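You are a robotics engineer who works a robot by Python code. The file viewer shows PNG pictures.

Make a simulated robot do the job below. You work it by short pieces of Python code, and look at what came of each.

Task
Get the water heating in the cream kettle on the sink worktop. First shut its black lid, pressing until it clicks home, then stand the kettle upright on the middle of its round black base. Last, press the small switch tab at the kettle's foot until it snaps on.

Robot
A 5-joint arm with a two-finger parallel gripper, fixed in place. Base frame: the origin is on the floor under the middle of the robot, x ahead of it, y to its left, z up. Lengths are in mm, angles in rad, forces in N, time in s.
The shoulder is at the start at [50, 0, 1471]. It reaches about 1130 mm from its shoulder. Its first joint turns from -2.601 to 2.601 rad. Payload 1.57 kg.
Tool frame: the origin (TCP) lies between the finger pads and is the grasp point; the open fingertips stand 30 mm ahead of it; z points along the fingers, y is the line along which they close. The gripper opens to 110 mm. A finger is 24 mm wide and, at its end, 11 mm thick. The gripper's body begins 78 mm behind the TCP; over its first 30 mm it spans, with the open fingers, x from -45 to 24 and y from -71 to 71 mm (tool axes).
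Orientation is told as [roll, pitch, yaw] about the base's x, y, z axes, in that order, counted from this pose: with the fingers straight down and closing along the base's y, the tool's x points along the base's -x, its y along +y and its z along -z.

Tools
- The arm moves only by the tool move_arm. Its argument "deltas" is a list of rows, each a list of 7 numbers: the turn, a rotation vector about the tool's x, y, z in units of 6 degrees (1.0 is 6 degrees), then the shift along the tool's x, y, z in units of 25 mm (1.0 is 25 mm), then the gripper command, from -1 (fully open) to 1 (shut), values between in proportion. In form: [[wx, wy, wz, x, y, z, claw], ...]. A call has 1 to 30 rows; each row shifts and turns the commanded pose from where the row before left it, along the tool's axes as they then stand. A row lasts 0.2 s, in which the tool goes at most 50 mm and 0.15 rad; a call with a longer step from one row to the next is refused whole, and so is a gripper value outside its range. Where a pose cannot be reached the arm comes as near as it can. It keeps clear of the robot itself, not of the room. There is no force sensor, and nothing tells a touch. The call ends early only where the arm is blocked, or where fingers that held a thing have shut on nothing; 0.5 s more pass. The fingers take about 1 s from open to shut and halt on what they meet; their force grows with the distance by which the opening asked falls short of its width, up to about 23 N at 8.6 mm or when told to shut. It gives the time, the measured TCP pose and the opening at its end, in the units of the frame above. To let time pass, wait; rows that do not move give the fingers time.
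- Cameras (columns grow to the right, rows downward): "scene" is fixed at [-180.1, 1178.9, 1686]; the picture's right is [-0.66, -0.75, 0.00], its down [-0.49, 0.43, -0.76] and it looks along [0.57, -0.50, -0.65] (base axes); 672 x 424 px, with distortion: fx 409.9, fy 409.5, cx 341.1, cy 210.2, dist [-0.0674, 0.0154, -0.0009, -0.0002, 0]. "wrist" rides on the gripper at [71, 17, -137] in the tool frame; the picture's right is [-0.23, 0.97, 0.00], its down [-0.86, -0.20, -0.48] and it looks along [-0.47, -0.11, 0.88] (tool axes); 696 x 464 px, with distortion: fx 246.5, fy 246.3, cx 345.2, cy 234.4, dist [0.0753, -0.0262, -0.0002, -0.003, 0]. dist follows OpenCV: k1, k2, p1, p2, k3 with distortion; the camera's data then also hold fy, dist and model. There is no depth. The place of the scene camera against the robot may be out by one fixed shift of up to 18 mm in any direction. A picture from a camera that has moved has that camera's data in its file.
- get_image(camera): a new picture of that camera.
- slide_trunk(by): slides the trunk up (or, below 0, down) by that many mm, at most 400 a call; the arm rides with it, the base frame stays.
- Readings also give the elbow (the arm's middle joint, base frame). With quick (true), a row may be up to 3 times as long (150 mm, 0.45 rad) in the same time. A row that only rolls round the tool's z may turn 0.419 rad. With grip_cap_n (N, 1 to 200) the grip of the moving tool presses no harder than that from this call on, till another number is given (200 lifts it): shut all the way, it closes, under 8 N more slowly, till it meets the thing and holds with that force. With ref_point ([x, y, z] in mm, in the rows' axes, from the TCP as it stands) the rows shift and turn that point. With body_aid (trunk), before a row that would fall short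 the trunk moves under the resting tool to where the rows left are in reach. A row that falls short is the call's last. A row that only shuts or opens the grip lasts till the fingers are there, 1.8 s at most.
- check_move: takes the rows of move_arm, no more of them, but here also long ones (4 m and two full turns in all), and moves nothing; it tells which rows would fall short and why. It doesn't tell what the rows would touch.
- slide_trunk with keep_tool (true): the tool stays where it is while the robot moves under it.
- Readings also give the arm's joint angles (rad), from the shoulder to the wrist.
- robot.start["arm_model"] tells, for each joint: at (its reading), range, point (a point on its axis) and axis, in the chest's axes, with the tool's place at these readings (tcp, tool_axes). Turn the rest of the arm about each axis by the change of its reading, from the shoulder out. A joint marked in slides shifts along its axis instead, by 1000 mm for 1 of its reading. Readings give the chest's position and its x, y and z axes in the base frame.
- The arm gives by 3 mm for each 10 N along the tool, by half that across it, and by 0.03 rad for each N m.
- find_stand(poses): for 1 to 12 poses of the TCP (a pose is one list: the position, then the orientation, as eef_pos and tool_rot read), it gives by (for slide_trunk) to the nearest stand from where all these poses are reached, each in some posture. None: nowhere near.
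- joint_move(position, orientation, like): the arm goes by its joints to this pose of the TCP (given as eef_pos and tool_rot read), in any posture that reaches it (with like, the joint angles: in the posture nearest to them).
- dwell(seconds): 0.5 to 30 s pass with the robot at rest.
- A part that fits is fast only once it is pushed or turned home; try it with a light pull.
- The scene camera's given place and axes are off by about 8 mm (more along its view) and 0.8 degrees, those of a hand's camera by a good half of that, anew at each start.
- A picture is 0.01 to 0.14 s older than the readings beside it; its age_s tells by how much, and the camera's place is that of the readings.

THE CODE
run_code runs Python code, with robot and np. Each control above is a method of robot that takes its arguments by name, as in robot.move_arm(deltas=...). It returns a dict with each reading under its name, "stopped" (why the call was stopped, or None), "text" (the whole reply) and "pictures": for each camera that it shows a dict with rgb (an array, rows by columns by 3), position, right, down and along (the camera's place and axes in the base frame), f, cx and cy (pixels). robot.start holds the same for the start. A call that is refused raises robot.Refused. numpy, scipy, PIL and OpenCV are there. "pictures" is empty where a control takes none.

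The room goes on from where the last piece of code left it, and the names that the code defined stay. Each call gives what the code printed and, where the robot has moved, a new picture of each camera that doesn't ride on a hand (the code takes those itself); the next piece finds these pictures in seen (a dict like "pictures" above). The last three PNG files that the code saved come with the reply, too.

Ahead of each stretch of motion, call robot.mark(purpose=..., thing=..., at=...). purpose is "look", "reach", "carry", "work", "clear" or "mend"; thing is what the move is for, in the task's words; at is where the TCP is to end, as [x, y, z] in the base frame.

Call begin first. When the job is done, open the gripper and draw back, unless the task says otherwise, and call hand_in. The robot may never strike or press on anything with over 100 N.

Request:
begin()

```text
The code runs in /workdir/runs/start0.
t: 0.0
eef_pos: [766.0, 283.4, 1233.5]
tool_rot: [-0.001, 0.0, 0.0]
width: 109.9
joint angles: [-0.377, 0.0, 0.0, 0.251, 0.0, -1.571, 0.377]
elbow: [671.5, 247.8, 1472.0]
trunk travel left (down, up): [-966.0, 4.0]
chest position: [-0.7, 0.8, 1470.5]
chest axes: [[1.0, 0.0, 0.0001], [0.0, 1.0, 0.0], [-0.0001, 0.0, 1.0]]
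at 0 s; pictures: scene
```

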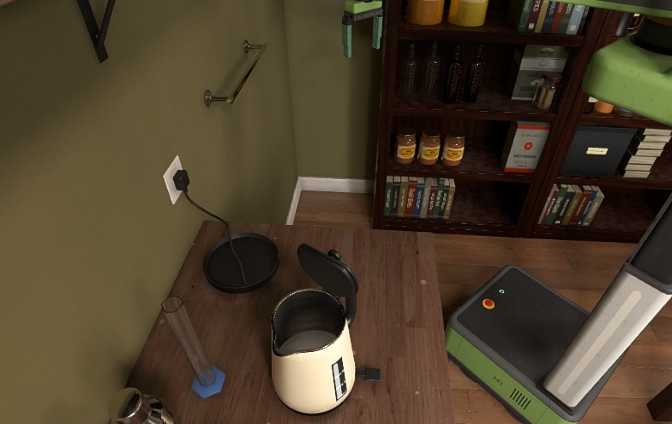

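```python
import json, cv2
from PIL import Image
s=robot.start
for k,v in s.items():
    if k!='pictures': print(k, v)
for c in ['scene','wrist']:
    r=robot.get_image(camera=c)
    p=r['pictures'][c]
    print({k:v for k,v in p.items() if k!='rgb'})
    globals()['p0_'+c]=p
    im=Image.fromarray(p['rgb']); im.resize((im.width*2,im.height*2),Image.LANCZOS).save(c+'0.png')
print([m for m in dir(robot) if not m.startswith('_')])
```

```text
stopped None
text t: 0.0
eef_pos: [766.0, 283.4, 1233.5]
tool_rot: [-0.001, 0.0, 0.0]
width: 109.9
joint angles: [-0.377, 0.0, 0.0, 0.251, 0.0, -1.571, 0.377]
elbow: [671.5, 247.8, 1472.0]
trunk travel left (down, up): [-966.0, 4.0]
chest position: [-0.7, 0.8, 1470.5]
chest axes: [[1.0, 0.0, 0.0001], [0.0, 1.0, 0.0], [-0.0001, 0.0, 1.0]]
t 0.0
eef_pos [766.0, 283.4, 1233.5]
tool_rot [-0.001, 0.0, 0.0]
width 109.9
joint angles [-0.377, 0.0, 0.0, 0.251, 0.0, -1.571, 0.377]
elbow [671.5, 247.8, 1472.0]
trunk travel left (down, up) [-966.0, 4.0]
chest position [-0.7, 0.8, 1470.5]
chest axes [[1.0, 0.0, 0.0001], [0.0, 1.0, 0.0], [-0.0001, 0.0, 1.0]]
arm_model {'at': [-0.37682, 0.0, 0.0, 0.25115, 0.0, -1.5708, 0.37682], 'range': [[-2.56563, 2.56563], [0.0, 0.0], [0.0, 0.0], [0.0, 0.38397], [-2.86234, 2.86234], [-2.00713, 2.00713], [-3.00197, 3.00197]], 'point': [[50.1, -0.1, -109.9], [50.1, -0.1, 0.1], [422.0, 147.1, 0.1], [674.1, 246.9, 0.1], [674.1, 246.9, 0.1], [767.1, 283.7, 0.1], [767.1, 283.7, -64.9]], 'axis': [[-0.0001, 0.0, -1.0], [0.0, 0.0, 0.0], [0.0, 0.0, 0.0], [0.9298, 0.368, 0.0], [0.9298, 0.368, 0.0], [0.368, -0.9298, 0.0], [-0.0001, 0.0, -1.0]], 'slides': [False, False, False, True, False, False, False], 'tcp': [767.1, 283.7, -237.9], 'tool_axes': [[-1.0, 0.0, 0.0001], [0.0001, 1.0, 0.0], [-0.0001, 0.0, -1.0]]}
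{'position': array([-180.1, 1178.9, 1686. ]), 'right': array([-0.6583, -0.7528,  0.    ]), 'down': array([-0.4923,  0.4305, -0.7565]), 'along': array([ 0.5694, -0.498 , -0.654 ]), 'f': 409.9, 'cx': 341.1, 'cy': 210.2, 'fy': 409.5, 'dist': array([-0.0674,  0.0154, -0.0009, -0.0002,  0.    ]), 'model': 'radial', 'age_s': 0.037}
{'position': array([ 695.7,  301. , 1370.4]), 'right': array([2.270e-01, 9.739e-01, 6.000e-04]), 'down': array([ 0.8554, -0.1997,  0.478 ]), 'along': array([ 0.4656, -0.1079, -0.8783]), 'f': 246.5, 'cx': 345.2, 'cy': 234.4, 'fy': 246.3, 'dist': array([ 0.0753, -0.0262, -0.0002, -0.003 ,  0.    ]), 'model': 'radial', 'age_s': 0.04}
['Refused', 'start']
at 0 s; pictures: scene0.png, wrist0.png
```

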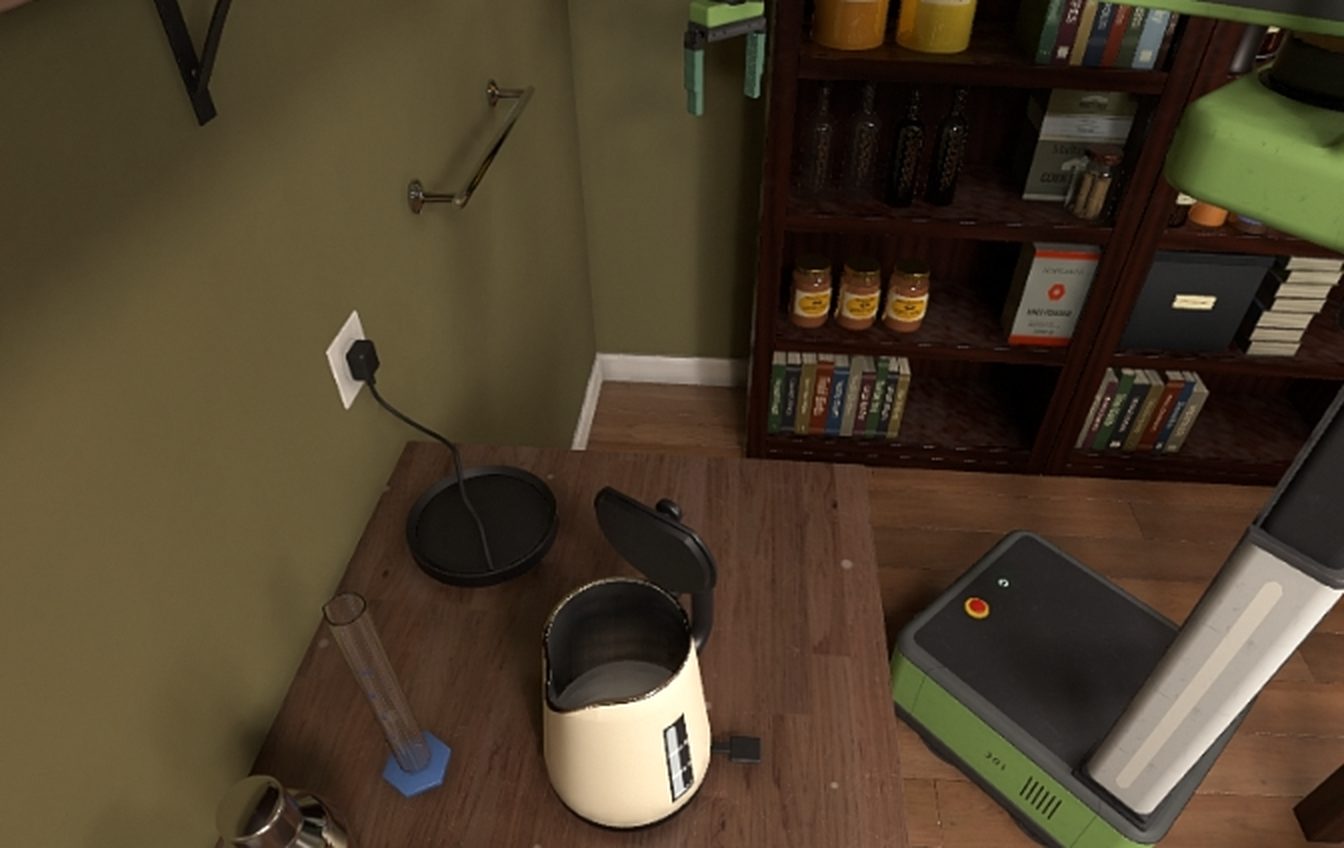

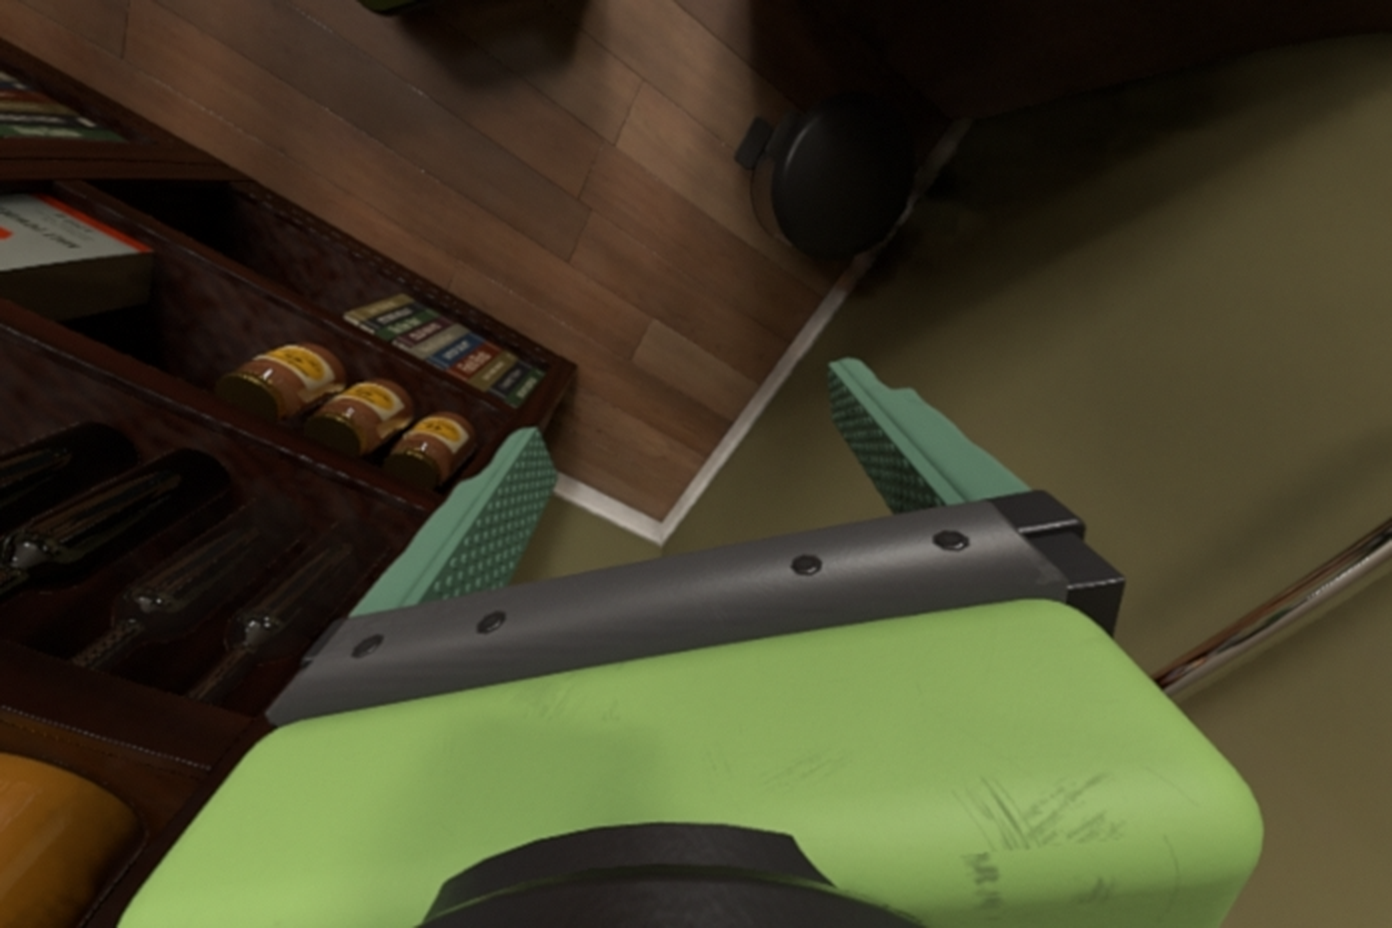

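```python
def crop(p,x0,y0,x1,y1,s,name,gamma=1.0,grid=None):
    a=p['rgb'][y0:y1,x0:x1].astype(float)/255
    a=(a**gamma*255).astype(np.uint8)
    a=cv2.resize(a,None,fx=s,fy=s,interpolation=cv2.INTER_CUBIC)
    if grid:
        for x in range((x0//grid+1)*grid,x1,grid):
            X=int((x-x0+0.5)*s); cv2.line(a,(X,0),(X,8),(0,255,255),1); cv2.putText(a,str(x),(X-12,20),0,0.4,(0,255,255),1)
        for y in range((y0//grid+1)*grid,y1,grid):
            Y=int((y-y0+0.5)*s); cv2.line(a,(0,Y),(8,Y),(0,255,255),1); cv2.putText(a,str(y),(10,Y+4),0,0.4,(0,255,255),1)
    Image.fromarray(a).save(name); return a
def K(p): return np.array([[p['f'],0,p['cx']],[0,p['fy'],p['cy']],[0,0,1.]])
def Rc(p): return np.array([p['right'],p['down'],p['along']])
def ray(p,u,v):
    n=cv2.undistortPointsIter(np.array([[[u,v]]],float),K(p),np.array(p['dist'],float),None,None,(3,100,1e-9))[0,0]
    d=Rc(p).T@np.array([n[0],n[1],1.]); return d/np.linalg.norm(d)
def atz(p,u,v,z):
    d=ray(p,u,v); o=np.array(p['position']); return o+d*(z-o[2])/d[2]
def proj(p,P):
    P=np.atleast_2d(np.array(P,float)); Q=(P-np.array(p['position']))@Rc(p).T
    return cv2.projectPoints(Q,np.zeros(3),np.zeros(3),K(p),np.array(p['dist'],float))[0][:,0]
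np.set_printoptions(precision=2,suppress=True)
crop(p0_scene,250,230,400,424,6,'a.png',0.6,10)
crop(p0_scene,150,140,310,310,6,'b.png',0.5,10)
for z in [800,850,900,950]:
    print(z,[atz(p0_scene,*q,z)[:2] for q in [(204,221),(433,233),(452,423),(125,383),(241,263),(314,385),(208,382),(372,374)]])
print(proj(p0_scene,[[766,283.4+60,1203.5],[766,283.4-60,1203.5]]))
print(atz(p0_scene,301,190,0),atz(p0_scene,293,224,0),atz(p0_wrist,331,261,0),atz(p0_wrist,474,60,0))
```

```text
800 [array([842.45, 872.87]), array([320.85, 360.3 ]), array([-75.4 , 778.65]), array([ 462.06, 1267.48]), array([605.82, 875.71]), array([181.45, 942.97]), array([ 342.39, 1120.34]), array([114.97, 827.26])]
850 [array([784.74, 890.14]), array([292.58, 406.5 ]), array([-81.31, 801.24]), array([ 425.82, 1262.48]), array([561.47, 892.82]), array([161.04, 956.28]), array([ 312.9 , 1123.65]), array([ 98.32, 847.1 ])]
900 [array([727.03, 907.41]), array([264.31, 452.69]), array([-87.22, 823.83]), array([ 389.58, 1257.48]), array([517.12, 909.93]), array([140.64, 969.6 ]), array([ 283.42, 1126.95]), array([ 81.67, 866.95])]
950 [array([669.33, 924.68]), array([236.04, 498.89]), array([-93.13, 846.41]), array([ 353.34, 1252.48]), array([472.76, 927.04]), array([120.24, 982.91]), array([ 253.93, 1130.26]), array([ 65.02, 886.79])]
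[[343.06  62.91]
 [370.54  53.95]]
[1619.29  -39.26    0.  ] [1383.29  198.74    0.  ] [1598.72   -6.33    0.  ] [692.17 893.57   0.  ]
at 0 s; pictures: a.png, b.png
```

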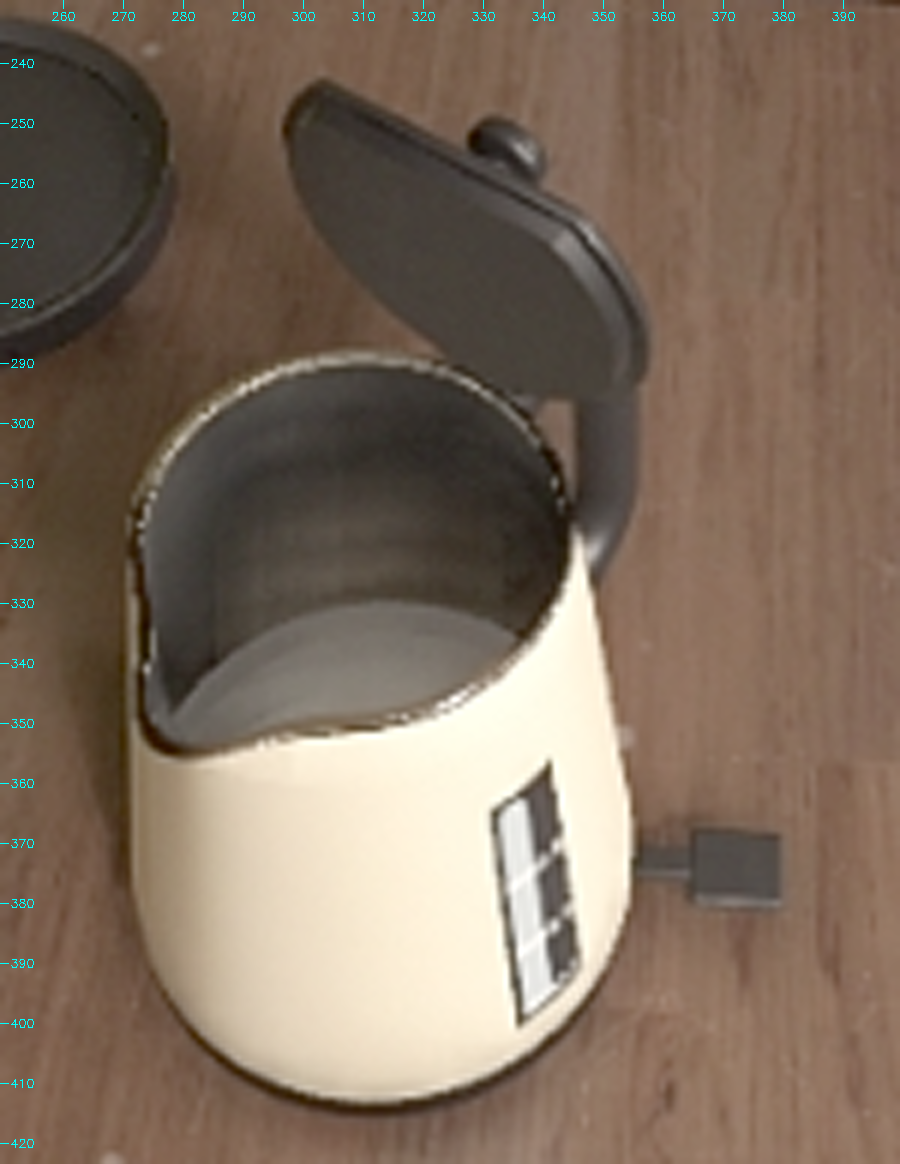

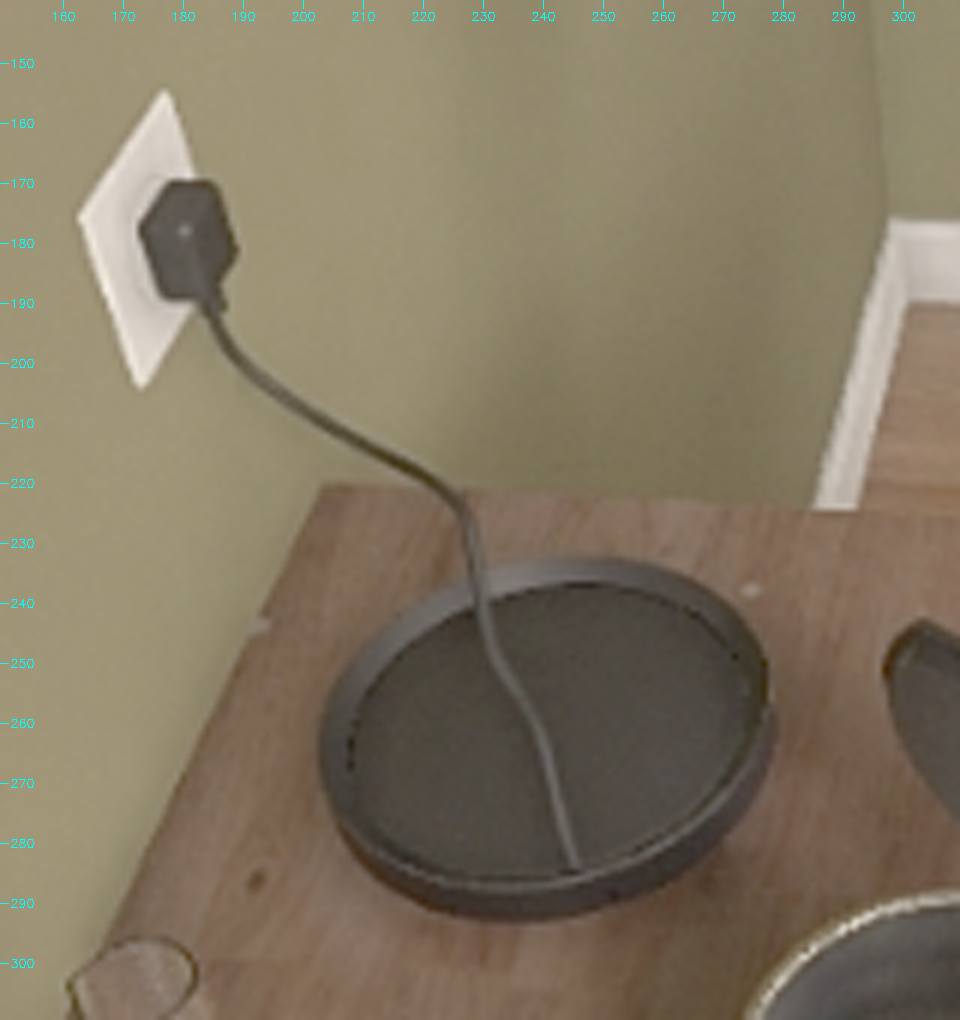

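```python
from scipy.spatial.transform import Rotation as Ro
from scipy.optimize import least_squares
crop(p0_scene,325,0,400,70,12,'a.png',0.7,10)
AM=s['arm_model']
R0=np.diag([-1.,1,-1])
def rpy2R(rpy): return Ro.from_euler('xyz',rpy).as_matrix()@R0
def R2rpy(R): return Ro.from_matrix(R@R0.T).as_euler('xyz')
def fk(q,chest=(-0.7,0.8,1470.5),full=False):
    T=np.eye(4); pts=[]
    for i in range(7):
        d=q[i]-AM['at'][i]; ax=np.array(AM['axis'][i]); pt=np.array(AM['point'][i]); M=np.eye(4)
        if AM['slides'][i]: M[:3,3]=ax*d*1000
        elif np.linalg.norm(ax)>0:
            R=Ro.from_rotvec(ax/np.linalg.norm(ax)*d).as_matrix(); M[:3,:3]=R; M[:3,3]=pt-R@pt
        T=T@M; pts.append(T[:3,:3]@pt+T[:3,3]+chest)
    P=T[:3,:3]@np.array(AM['tcp'])+T[:3,3]+chest; R=T[:3,:3]@np.array(AM['tool_axes']).T
    return (P,R,pts) if full else (P,R)
print(fk(s['joint angles']))
for rows in ([[0,0,0,0,0,1,-1]]*8, [[0,0,0,0,0,0.4,-1]]*12, [[0,1,0,0,0,0,-1]]*12):
    print(robot.check_move(deltas=rows)['text'])
```

```text
(array([ 766.17,  284.56, 1232.6 ]), array([[-1.,  0., -0.],
       [ 0.,  1., -0.],
       [ 0., -0., -1.]]))
would fall short: row 1, 2, 3, 4, 5, 6, 7, 8 (row 1: the arm can't take that pose from this posture; short by 24.0 mm and 0.0 rad; the last pose is in reach with the trunk moved by -200.0 mm; with body_aid the robot looks for a place from which the rows are in reach)
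would fall short: row 1, 2, 3, 4, 5, 6, 7, 8, 9, 10, 11, 12 (row 1: the arm can't take that pose from this posture; short by 10.0 mm and 0.0 rad; no clear posture reaches the last pose from here; with body_aid the robot looks for a place from which the rows are in reach)
would fall short: row 2, 3, 4, 5, 6, 7, 8, 9, 10, 11, 12 (row 2: the arm can't take that pose from this posture; short by 1.0 mm and 0.087 rad; no clear posture reaches the last pose from here; with body_aid the robot looks for a place from which the rows are in reach)
at 0 s; pictures: scene, a.png
```

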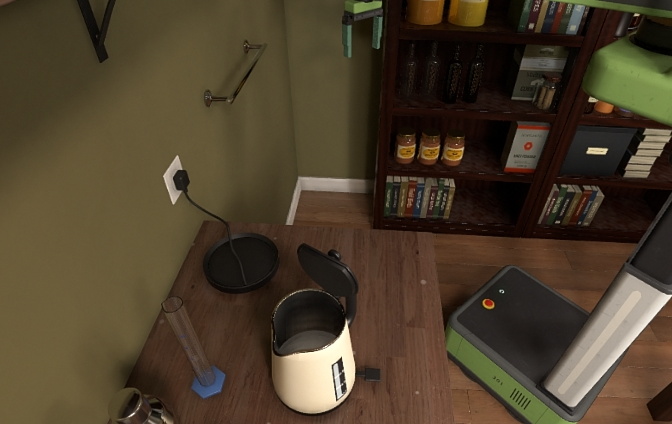

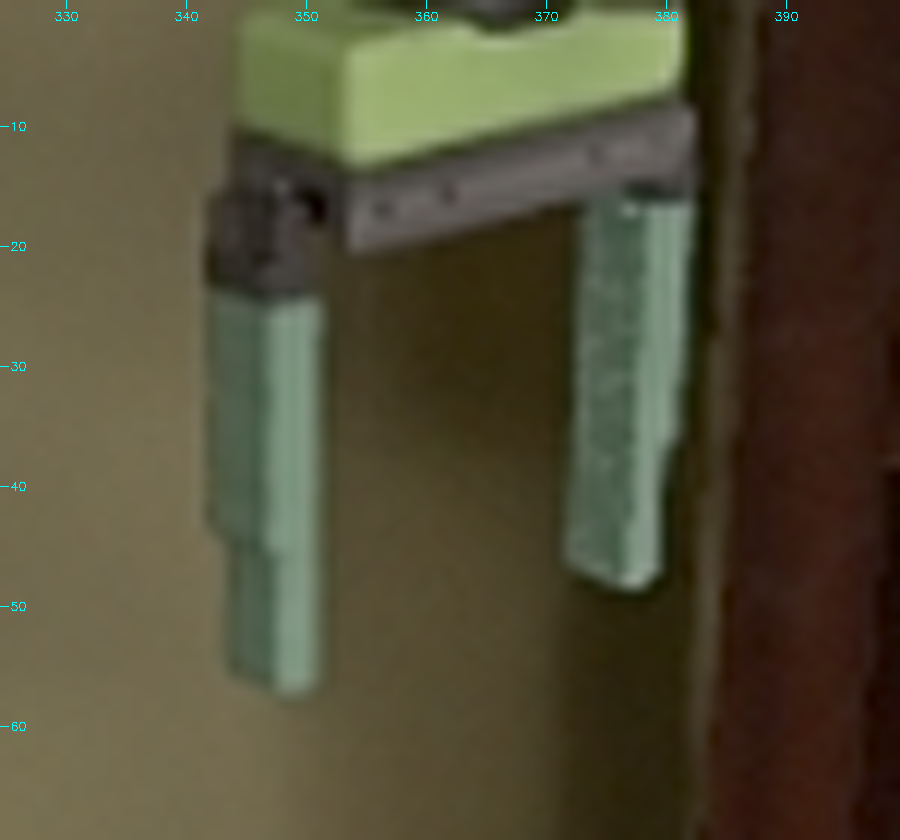

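```python
def adj(p,x):
    q=dict(p); R=Ro.from_rotvec(x[:3]).as_matrix()
    U,_,Vt=np.linalg.svd(Rc(p)); M=U@Vt
    for i,k in enumerate(['right','down','along']): q[k]=R@M[i]
    q['position']=np.array(p['position'])+x[3:6]; return q
def res(x):
    q=adj(p0_scene,x)
    r=(proj(q,[[766,283.4+60.5,1203.5],[766,283.4-60.5,1203.5]])-np.array([[347.2,55.7],[375.6,47]])).ravel()/0.7
    r2=(proj(q,[[1598.7,-6.3,0]])-np.array([[301,189.5]])).ravel()/3
    return np.r_[r,r2,x[:3]/0.009,x[3:]/10]
xs=least_squares(res,np.zeros(6),x_scale=[.01]*3+[10]*3).x; print(np.degrees(xs[:3]),xs[3:])
S=adj(p0_scene,xs)
def circ(P):
    P=np.array(P)[:,:2]; A=np.c_[2*P,np.ones(len(P))]; c=np.linalg.lstsq(A,(P**2).sum(1),rcond=None)[0]
    return c[:2],np.sqrt(c[2]+c[0]**2+c[1]**2)
rim=[(273,315),(280,302),(290,294),(300,290.5),(310,289.3),(322,290.5),(333,296),(341,305),(344.5,317),(341,332),(333,342),(322,348)]
bot=[(280,398),(290,409),(300,414),(311,416),(322,414.5),(335,409),(345,399)]
base=[(203,263),(208,250),(220,240),(235,234),(250,232.5),(265,236),(275,245),(278,256),(272,272),(260,282),(245,287),(230,287.5),(215,283),(206,274)]
for z in [860,880,900,920,940]:
    print('z',z,'table',[atz(S,*q,z)[:2] for q in [(203.5,220.5),(433,233),(452,423),(125,383)]])
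    print('  bot',circ([atz(S,*q,z) for q in bot]),'base',circ([atz(S,*q,z+22) for q in base]),'tab',atz(S,372,374,z+25),'cyl',atz(S,208,382,z+5))
for z in [1040,1060,1080,1100,1120,1140]:
    print(z,circ([atz(S,*q,z) for q in rim]),'spout',atz(S,276,353,z))
```

```text
[0.37 0.33 0.35] [ 2.68  5.27 -9.61]
z 860 table [array([756.62, 915.6 ]), array([279.93, 444.65]), array([-83.72, 822.44]), array([ 407.06, 1274.25])]
  bot (array([164.16, 965.07]), np.float64(78.97059219709006)) base (array([533.12, 915.18]), np.float64(96.74071359783876)) tab [ 82.37 878.08 885.  ] cyl [ 294.96 1138.78  865.  ]
z 880 table [array([733.73, 922.18]), array([268.72, 462.77]), array([-86.01, 831.3 ]), array([ 392.74, 1272.05])]
  bot (array([155.8 , 970.44]), np.float64(77.03597218617698)) base (array([515.23, 921.96]), np.float64(94.30512787914972)) tab [ 75.81 885.81 905.  ] cyl [ 283.31 1139.9   885.  ]
z 900 table [array([710.85, 928.76]), array([257.52, 480.89]), array([-88.31, 840.16]), array([ 378.42, 1269.84])]
  bot (array([147.43, 975.81]), np.float64(75.10135217530029)) base (array([497.35, 928.73]), np.float64(91.86954216046546)) tab [ 69.24 893.55 925.  ] cyl [ 271.67 1141.02  905.  ]
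z 920 table [array([687.97, 935.34]), array([246.31, 499.  ]), array([-90.6 , 849.03]), array([ 364.11, 1267.63])]
  bot (array([139.06, 981.18]), np.float64(73.16673216439844)) base (array([479.46, 935.5 ]), np.float64(89.43395644177139)) tab [ 62.67 901.28 945.  ] cyl [ 260.03 1142.14  925.  ]
z 940 table [array([665.09, 941.92]), array([235.11, 517.12]), array([-92.9 , 857.89]), array([ 349.79, 1265.43])]
  bot (array([130.69, 986.54]), np.float64(71.23211215349309)) base (array([461.57, 942.27]), np.float64(86.99837072309144)) tab [ 56.11 909.02 965.  ] cyl [ 248.38 1143.26  945.  ]
1040 (array([184.47, 950.74]), np.float64(65.92435959960766)) spout [ 164.93 1035.17 1040.  ]
1060 (array([173.1 , 958.08]), np.float64(63.852549462657784)) spout [ 154.17 1039.86 1060.  ]
1080 (array([161.73, 965.41]), np.float64(61.78073932571896)) spout [ 143.41 1044.54 1080.  ]
1100 (array([150.35, 972.75]), np.float64(59.70892918876505)) spout [ 132.65 1049.22 1100.  ]
1120 (array([138.98, 980.09]), np.float64(57.63711905182977)) spout [ 121.89 1053.9  1120.  ]
1140 (array([127.61, 987.42]), np.float64(55.56530891488692)) spout [ 111.14 1058.59 1140.  ]
at 0 s; pictures: none, as the robot has not moved
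```

```python
def atplane(p,u,v,n,d0):
    d=ray(p,u,v); o=np.array(p['position']); n=np.array(n,float); return o+d*(d0-o@n)/(d@n)
for nm,q in dict(brk_bot=(103,62),brk_top=(82,0),rail1=(208,98),rail2=(246,47),sock=(175,179),shelf=(0,13),shelf2=(28,0)).items():
    print(nm,atplane(S,*q,[1,1,0],1630))
a=np.radians(103); e=np.array([np.cos(a),np.sin(a),0]); n=np.array([-e[1],e[0],0]); C=np.array([145,977,0.])
for nm,q in dict(lidtop=(323,254),knob=(335,254),hinge=(338,296),h1=(351,300),h2=(351,313),h3=(347,322)).items():
    P=atplane(S,*q,n,C@n); print(nm,P,(P-C)@e)
crop(p0_scene,0,0,300,130,4,'a.png',0.5,20)
crop(p0_wrist,300,0,696,200,3,'b.png',0.4,20)
```

```text
brk_bot [ 576.68 1053.32 1425.97]
brk_top [ 579.41 1050.59 1521.39]
rail1 [ 848.22  781.78 1173.24]
rail2 [1140.53  489.47 1166.99]
sock [ 647.12  982.88 1108.76]
shelf [ 466.87 1163.13 1547.58]
shelf2 [ 503.83 1126.17 1548.7 ]
lidtop [ 155.11  933.23 1223.67] -44.920883959512935
knob [ 161.72  904.57 1197.81] -74.3381544277929
hinge [ 163.24  897.97 1081.58] -81.10441307088065
h1 [ 172.63  857.34 1023.79] -122.80614820430831
h2 [172.9  856.16 978.88] -124.01695309675954
h3 [169.84 869.4  963.44] -110.42554976833725
at 0 s; pictures: a.png, b.png
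```

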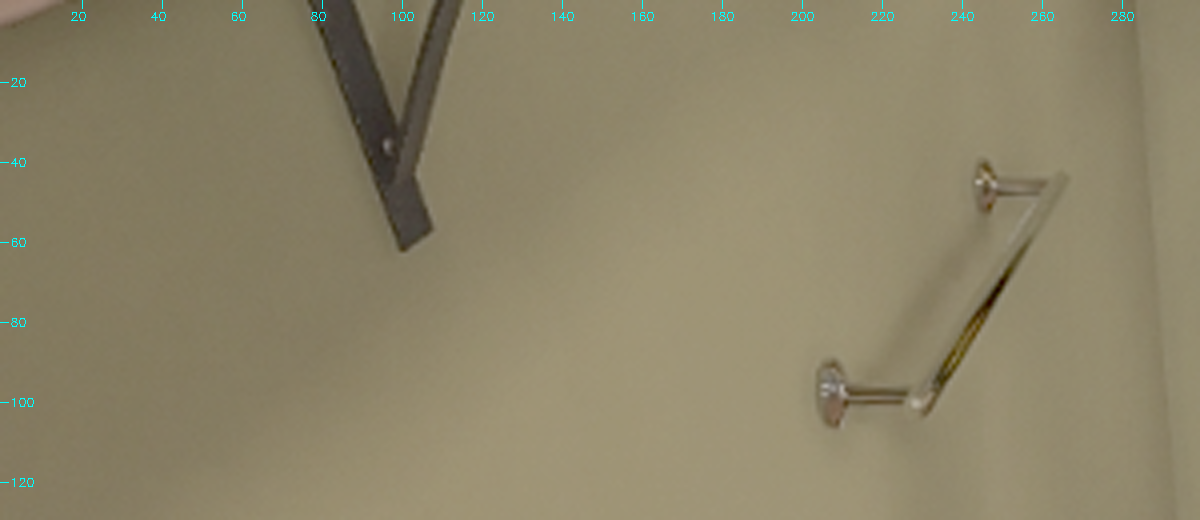

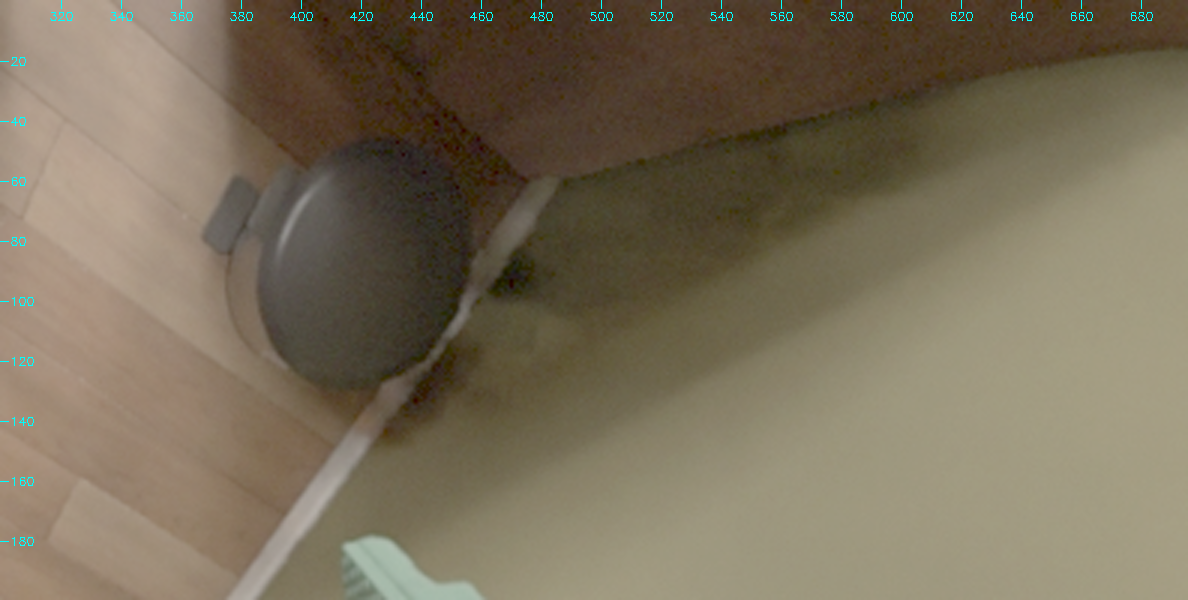

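```python
SH=np.array([49.4,0.7]); LT=238.0
def Rtool(yaw,down,roll=0):
    return Ro.from_euler('z',yaw,degrees=True).as_matrix()@Ro.from_euler('y',-(90-down),degrees=True).as_matrix()@R0@Ro.from_euler('z',roll,degrees=True).as_matrix()
def cur(r): return np.array(r['eef_pos'],float),rpy2R(r['tool_rot'])
def wrist(P,R): return P-R[:,2]*LT
def torows(P,R,poses,claw):
    rows=[]
    for i,(P2,R2) in enumerate(poses):
        w=np.degrees(Ro.from_matrix(R.T@R2).as_rotvec())/6; t=R.T@(P2-P)/25
        c=claw[i] if hasattr(claw,'__len__') else claw
        rows.append([float(v) for v in np.r_[w,t,c]]); P,R=P2,R2
    return rows
def clawfor(w): return 1-2*w/110
def ease(n): 
    t=np.arange(1,n+1)/n; return 0.5*t+0.5*(3*t*t-2*t**3)
PICS=[]
def snap(r,show=True):
    w=robot.get_image(camera='wrist')['pictures']['wrist']; sc=robot.get_image(camera='scene')['pictures']['scene']
    PICS.append(dict(r=r,w=w,s=sc))
    if show: crop(w,0,0,696,464,2,'w.png',0.7,50)
    print('pic',len(PICS)-1); return w,sc
robot.mark(purpose='reach',thing='black lid of the kettle',at=[178,835,1225])
r=robot.slide_trunk(by=-130); print(r['text'])
snap(r,False)
P,R=cur(r); W=wrist(P,R); print(W)
a0=np.degrees(np.arctan2(*(W[:2]-SH)[::-1])); r0=np.linalg.norm(W[:2]-SH)
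poses=[]
for t in ease(20):
    a=np.radians(a0+(57-a0)*t); rr=r0+(735-r0)*t*t
    Rt=Rtool(92*t,90-32*t); Wt=np.r_[SH+rr*np.array([np.cos(a),np.sin(a)]),W[2]]
    poses.append((Wt+Rt[:,2]*LT,Rt))
rows=torows(P,R,poses,clawfor(50)); print(poses[-1][0])
c=robot.check_move(deltas=rows); print(c['text'])
if 'would fall short' not in c['text']:
    r=robot.move_arm(deltas=rows); print(r['text']); snap(r)
```

```text
t: 1.9
eef_pos: [767.2, 283.6, 1103.2]
tool_rot: [-0.001, 0.0, 0.0]
width: 109.9
joint angles: [-0.377, 0.0, 0.0, 0.251, 0.0, -1.571, 0.377]
elbow: [671.9, 249.9, 1338.8]
trunk travel left (down, up): [-836.0, 134.0]
chest position: [-1.2, -0.0, 1341.7]
chest axes: [[1.0, 0.0, 0.0001], [0.0, 1.0, -0.0001], [-0.0001, 0.0001, 1.0]]
pic 0
[ 767.2   283.84 1341.2 ]
[ 445.31  743.17 1139.36]
would fall short: row 14 (row 14: the arm can't take that pose from this posture; short by 10.0 mm and 0.017 rad; another posture of the arm reaches the last pose; with body_aid the robot looks for a place from which the rows are in reach)
at 2 s; pictures: scene
```

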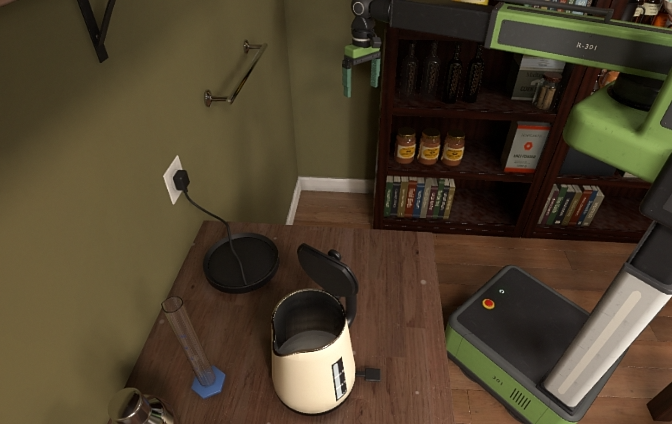

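```python
def swing(n):
    poses=[]
    for t in ease(n):
        a=np.radians(a0+(57-a0)*t); rr=r0+(735-r0)*t*t
        Rt=Rtool(92*t,90-32*t); Wt=np.r_[SH+rr*np.array([np.cos(a),np.sin(a)]),W[2]]
        poses.append((Wt+Rt[:,2]*LT,Rt))
    return poses
def torows2(P,R,poses,claw,f):
    rows=[]
    for i,(P2,R2) in enumerate(poses):
        rv=Ro.from_matrix(R.T@R2).as_rotvec(); w=np.degrees(rv)/6; t=(R@Ro.from_rotvec(rv*f).as_matrix()).T@(P2-P)/25
        rows.append([float(v) for v in np.r_[w,t,claw]]); P,R=P2,R2
    return rows
for n in [14,20,26]:
    for f in [0,0.5,1]:
        print(n,f,robot.check_move(deltas=torows2(P,R,swing(n),0.1,f))['text'][:200])
crop(PICS[0]['s'],325,0,425,110,9,'a.png',0.6,10)
```

```text
14 0 would fall short: row 11 (row 11: the arm can't take that pose from this posture; short by 9.0 mm and 0.017 rad; another posture of the arm reaches the last pose; with body_aid the robot looks for a p
14 0.5 every row is in reach
14 1 would fall short: row 6, 7, 8, 9, 10, 11, 12, 13, 14 (row 6: the arm can't take that pose from this posture; short by 25.0 mm and 0.07 rad; no clear posture reaches the last pose from here; with body_
20 0 would fall short: row 14 (row 14: the arm can't take that pose from this posture; short by 10.0 mm and 0.017 rad; another posture of the arm reaches the last pose; with body_aid the robot looks for a 
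20 0.5 every row is in reach
20 1 would fall short: row 20 (row 20: the arm can't take that pose from this posture; short by 21.0 mm and 0.052 rad; no clear posture reaches the last pose from here; with body_aid the robot looks for a 
26 0 would fall short: row 16 (row 16: the arm can't take that pose from this posture; short by 19.0 mm and 0.052 rad; another posture of the arm reaches the last pose; with body_aid the robot looks for a 
26 0.5 every row is in reach
26 1 every row is in reach
at 2 s; pictures: scene, a.png
```

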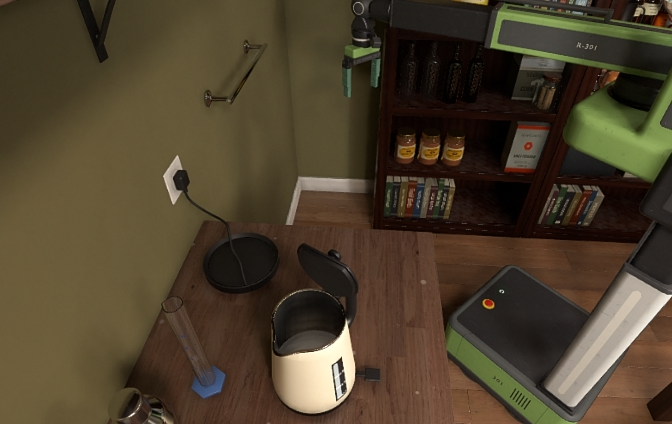

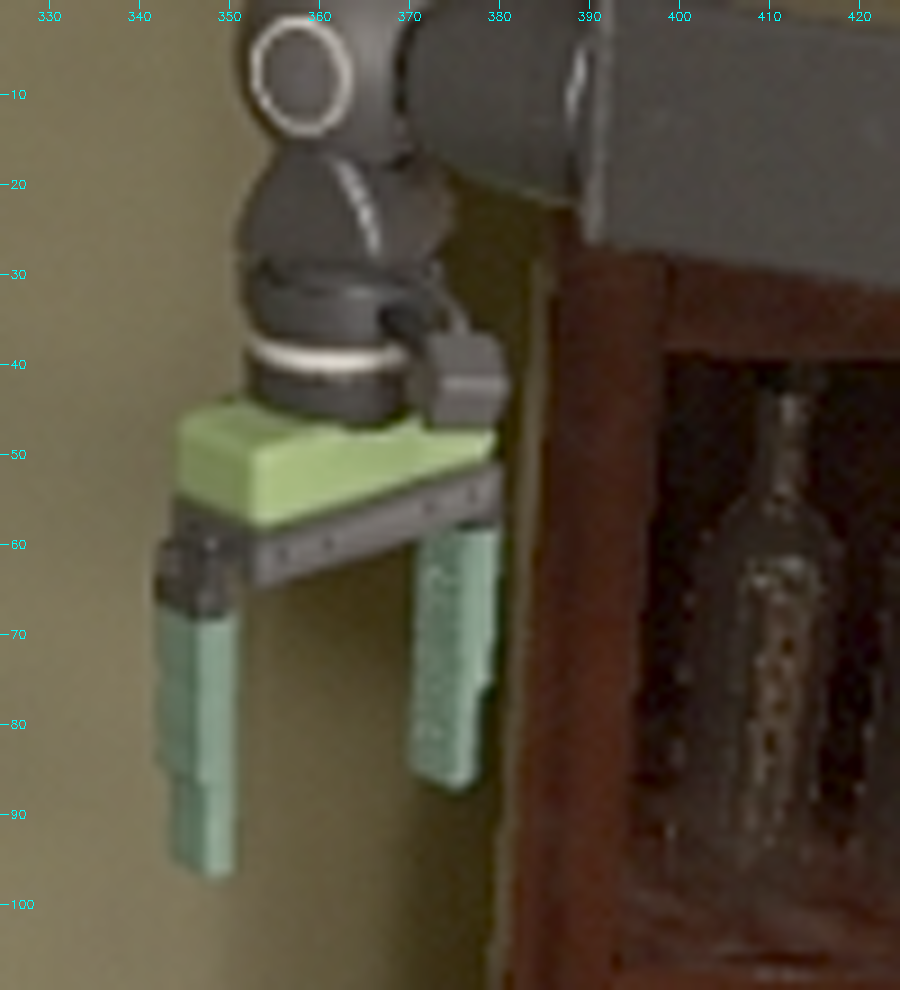

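```python
def Vmat(rv):
    th=np.linalg.norm(rv)
    if th<1e-8: return np.eye(3)
    k=rv/th; Kx=np.array([[0,-k[2],k[1]],[k[2],0,-k[0]],[-k[1],k[0],0]])
    return np.eye(3)+(1-np.cos(th))/th*Kx+(th-np.sin(th))/th*Kx@Kx
for Rt in [Rtool(0,30),Rtool(20,50),Rtool(0,70)]:
    Pt=W+Rt[:,2]*LT
    rv=Ro.from_matrix(R.T@Rt).as_rotvec()
    for nm,t in dict(pre=R.T@(Pt-P),post=Rt.T@(Pt-P),screw=np.linalg.solve(Vmat(rv),R.T@(Pt-P))).items():
        print(nm,robot.check_move(deltas=[[float(v) for v in np.r_[np.degrees(rv)/6,t/25,-1]]])['text'][:260])
for dz in [1,2,3,4,6,8]:
    print(dz,robot.check_move(deltas=[[0,0,0,0,0,dz/25,-1]])['text'][:150])
```

```text
pre would fall short: row 1 (row 1: the arm can't take that pose from this posture; short by 236.0 mm and 1.03 rad; another posture of the arm reaches the last pose; with body_aid the robot looks for a place from which the rows are in reach)
post would fall short: row 1 (row 1: the arm can't take that pose from this posture; short by 235.0 mm and 1.03 rad; no clear posture reaches the last pose from here; with body_aid the robot looks for a place from which the rows are in reach)
screw would fall short: row 1 (row 1: the arm can't take that pose from this posture; short by 213.0 mm and 0.908 rad; no clear posture reaches the last pose from here; with body_aid the robot looks for a place from which the rows are in reach)
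pre would fall short: row 1 (row 1: the arm can't take that pose from this posture; short by 160.0 mm and 0.75 rad; another posture of the arm reaches the last pose; with body_aid the robot looks for a place from which the rows are in reach)
post would fall short: row 1 (row 1: the arm can't take that pose from this posture; short by 159.0 mm and 0.75 rad; no clear posture reaches the last pose from here; with body_aid the robot looks for a place from which the rows are in reach)
screw would fall short: row 1 (row 1: the arm can't take that pose from this posture; short by 130.0 mm and 0.611 rad; no clear posture reaches the last pose from here; with body_aid the robot looks for a place from which the rows are in reach)
pre would fall short: row 1 (row 1: the arm can't take that pose from this posture; short by 74.0 mm and 0.297 rad; another posture of the arm reaches the last pose; with body_aid the robot looks for a place from which the rows are in reach)
post would fall short: row 1 (row 1: the arm can't take that pose from this posture; short by 74.0 mm and 0.297 rad; no clear posture reaches the last pose from here; with body_aid the robot looks for a place from which the rows are in reach)
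screw would fall short: row 1 (row 1: the arm can't take that pose from this posture; short by 46.0 mm and 0.192 rad; no clear posture reaches the last pose from here; it does with the tool turned by [0.0, 0.262, 0.0] rad about the base axes; with body_aid the robot
1 every row is in reach
2 every row is in reach
3 every row is in reach
4 would fall short: row 1 (row 1: the arm can't take that pose from this posture; short by 4.0 mm and 0.0 rad; no clear posture reaches the last pose fr
6 would fall short: row 1 (row 1: the arm can't take that pose from this posture; short by 6.0 mm and 0.0 rad; no clear posture reaches the last pose fr
8 would fall short: row 1 (row 1: the arm can't take that pose from this posture; short by 8.0 mm and 0.0 rad; no clear posture reaches the last pose fr
at 2 s; pictures: scene
```

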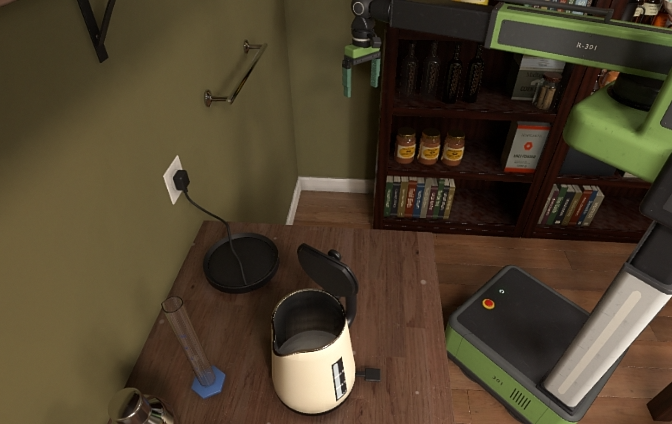

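```python
for dz in [-4,-3.5,-3,-2.5,-2,3.2,3.5]:
    print(dz,robot.check_move(deltas=[[0,0,0,0,0,dz/25,-1]])['text'][:100])
for n in [16,20]:
  for dz in [-2,-1,-0.5,0,0.5,1,2]:
    ps=[(p+np.array([0,0,dz*(i+1)/n]),Rr) for i,(p,Rr) in enumerate(swing(n))]
    print(n,dz,robot.check_move(deltas=torows(P,R,ps,0.1))['text'][:130])
```

```text
-4 would fall short: row 1 (row 1: the arm can't take that pose from this posture; short by 4.0 mm and 
-3.5 would fall short: row 1 (row 1: the arm can't take that pose from this posture; short by 4.0 mm and 
-3 would fall short: row 1 (row 1: the arm can't take that pose from this posture; short by 3.0 mm and 
-2.5 every row is in reach
-2 every row is in reach
3.2 every row is in reach
3.5 would fall short: row 1 (row 1: the arm can't take that pose from this posture; short by 3.0 mm and 
16 -2 every row is in reach
16 -1 every row is in reach
16 -0.5 every row is in reach
16 0 would fall short: row 16 (row 16: the arm can't take that pose from this posture; short by 17.0 mm and 0.035 rad; another posture 
16 0.5 would fall short: row 14 (row 14: the arm can't take that pose from this posture; short by 11.0 mm and 0.017 rad; another posture 
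16 1 would fall short: row 14 (row 14: the arm can't take that pose from this posture; short by 20.0 mm and 0.052 rad; another posture 
16 2 would fall short: row 14 (row 14: the arm can't take that pose from this posture; short by 40.0 mm and 0.087 rad; no clear posture
20 -2 every row is in reach
20 -1 would fall short: row 16 (row 16: the arm can't take that pose from this posture; short by 11.0 mm and 0.035 rad; another posture 
20 -0.5 would fall short: row 16 (row 16: the arm can't take that pose from this posture; short by 22.0 mm and 0.052 rad; another posture 
20 0 would fall short: row 14 (row 14: the arm can't take that pose from this posture; short by 10.0 mm and 0.017 rad; another posture 
20 0.5 would fall short: row 14 (row 14: the arm can't take that pose from this posture; short by 20.0 mm and 0.052 rad; another posture 
20 1 would fall short: row 14 (row 14: the arm can't take that pose from this posture; short by 20.0 mm and 0.052 rad; another posture 
20 2 would fall short: row 14 (row 14: the arm can't take that pose from this posture; short by 39.0 mm and 0.105 rad; no clear posture
at 2 s; pictures: scene
```

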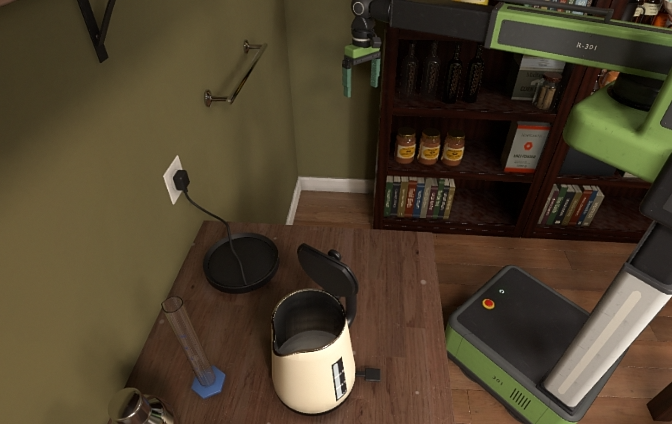

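```python
def plan(P,R,poses,claw,rng=(-6,-5,-4,-3,-2,-1,0,1,2,3,4),verbose=True):
    d=np.array([np.linalg.norm((wrist(p,Rr)-wrist(P,R))[:2]) for p,Rr in poses]); 
    f=np.arange(1,len(poses)+1)/len(poses)
    ok=[]; 
    mk=lambda dz: torows(P,R,[(p+np.array([0,0,dz*f[i]]),Rr) for i,(p,Rr) in enumerate(poses)],claw)
    for dz in rng:
        t=robot.check_move(deltas=mk(dz))['text']
        if 'every row' in t: ok.append(dz)
    if verbose: print('ok dz',ok)
    if not ok: print(robot.check_move(deltas=mk(0))['text']); return None
    return mk(ok[len(ok)//2])
rows=plan(P,R,swing(18),clawfor(50),rng=range(-8,4))
r=robot.move_arm(deltas=rows); print(r['text']); snap(r)
P,R=cur(r); print(wrist(P,R), fk(r['joint angles'],r['chest position'])[0])
```

```text
ok dz [-3, -2]
t: 6.3
eef_pos: [444.2, 745.1, 1138.9]
tool_rot: [-0.004, -0.557, 1.604]
width: 50.5
joint angles: [-0.998, 0.0, 0.0, 0.215, 0.34, -1.117, -0.682]
elbow: [391.9, 534.5, 1339.1]
joints allow a turn about the tool's z of: [0.0, 0.0]
trunk travel left (down, up): [-836.0, 134.0]
chest position: [-1.3, -0.0, 1341.6]
chest axes: [[1.0, 0.0, 0.0002], [0.0, 1.0, -0.0001], [-0.0002, 0.0001, 1.0]]
pic 1
[ 447.43  619.32 1340.92] [ 443.67  743.95 1140.07]
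at 6 s; pictures: scene, w.png
```

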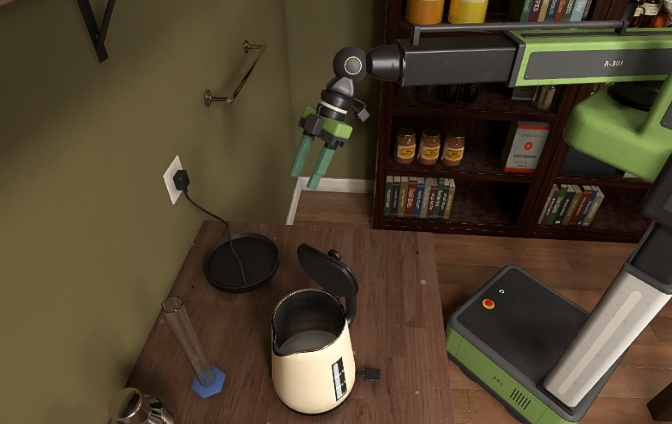

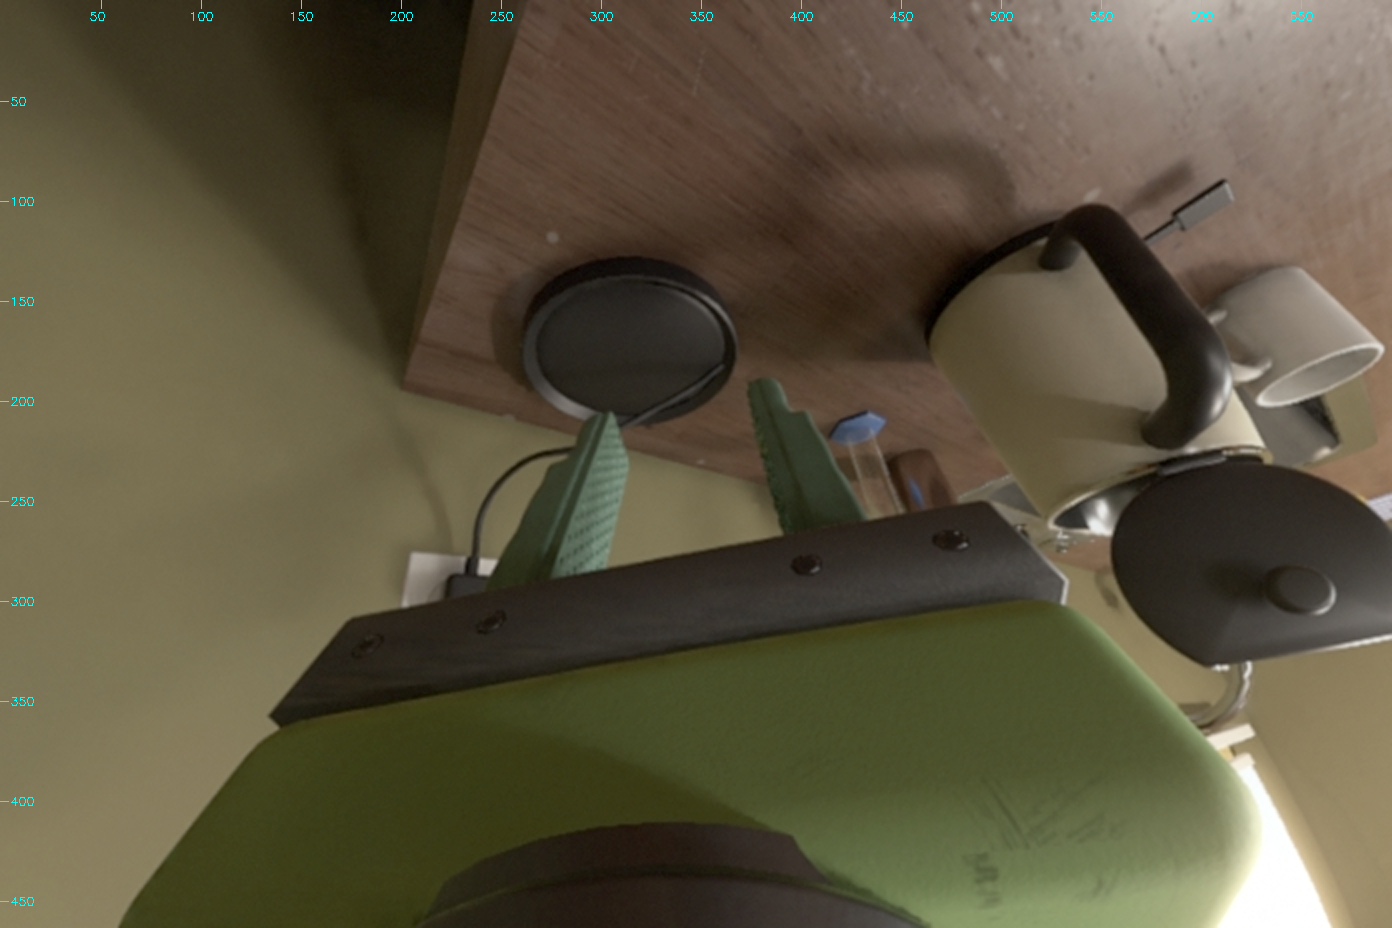

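```python
w1=PICS[1]['w']; s1=PICS[1]['s']
crop(w1,450,70,696,345,4,'a.png',0.55,10)
crop(w1,190,105,460,305,5,'b.png',0.55,10)
crop(s1,280,90,380,200,9,'c.png',0.6,10)
print({k:v for k,v in w1.items() if k!='rgb'})
```

```text
{'position': array([ 431.4,  610.1, 1217.7]), 'right': array([-0.98,  0.16,  0.12]), 'down': array([0.18, 0.48, 0.86]), 'along': array([ 0.08,  0.86, -0.5 ]), 'f': 246.5, 'cx': 345.2, 'cy': 234.4, 'fy': 246.3, 'dist': array([ 0.08, -0.03, -0.  , -0.  ,  0.  ]), 'model': 'radial', 'age_s': 0.048}
at 6 s; pictures: a.png, b.png, c.png
```

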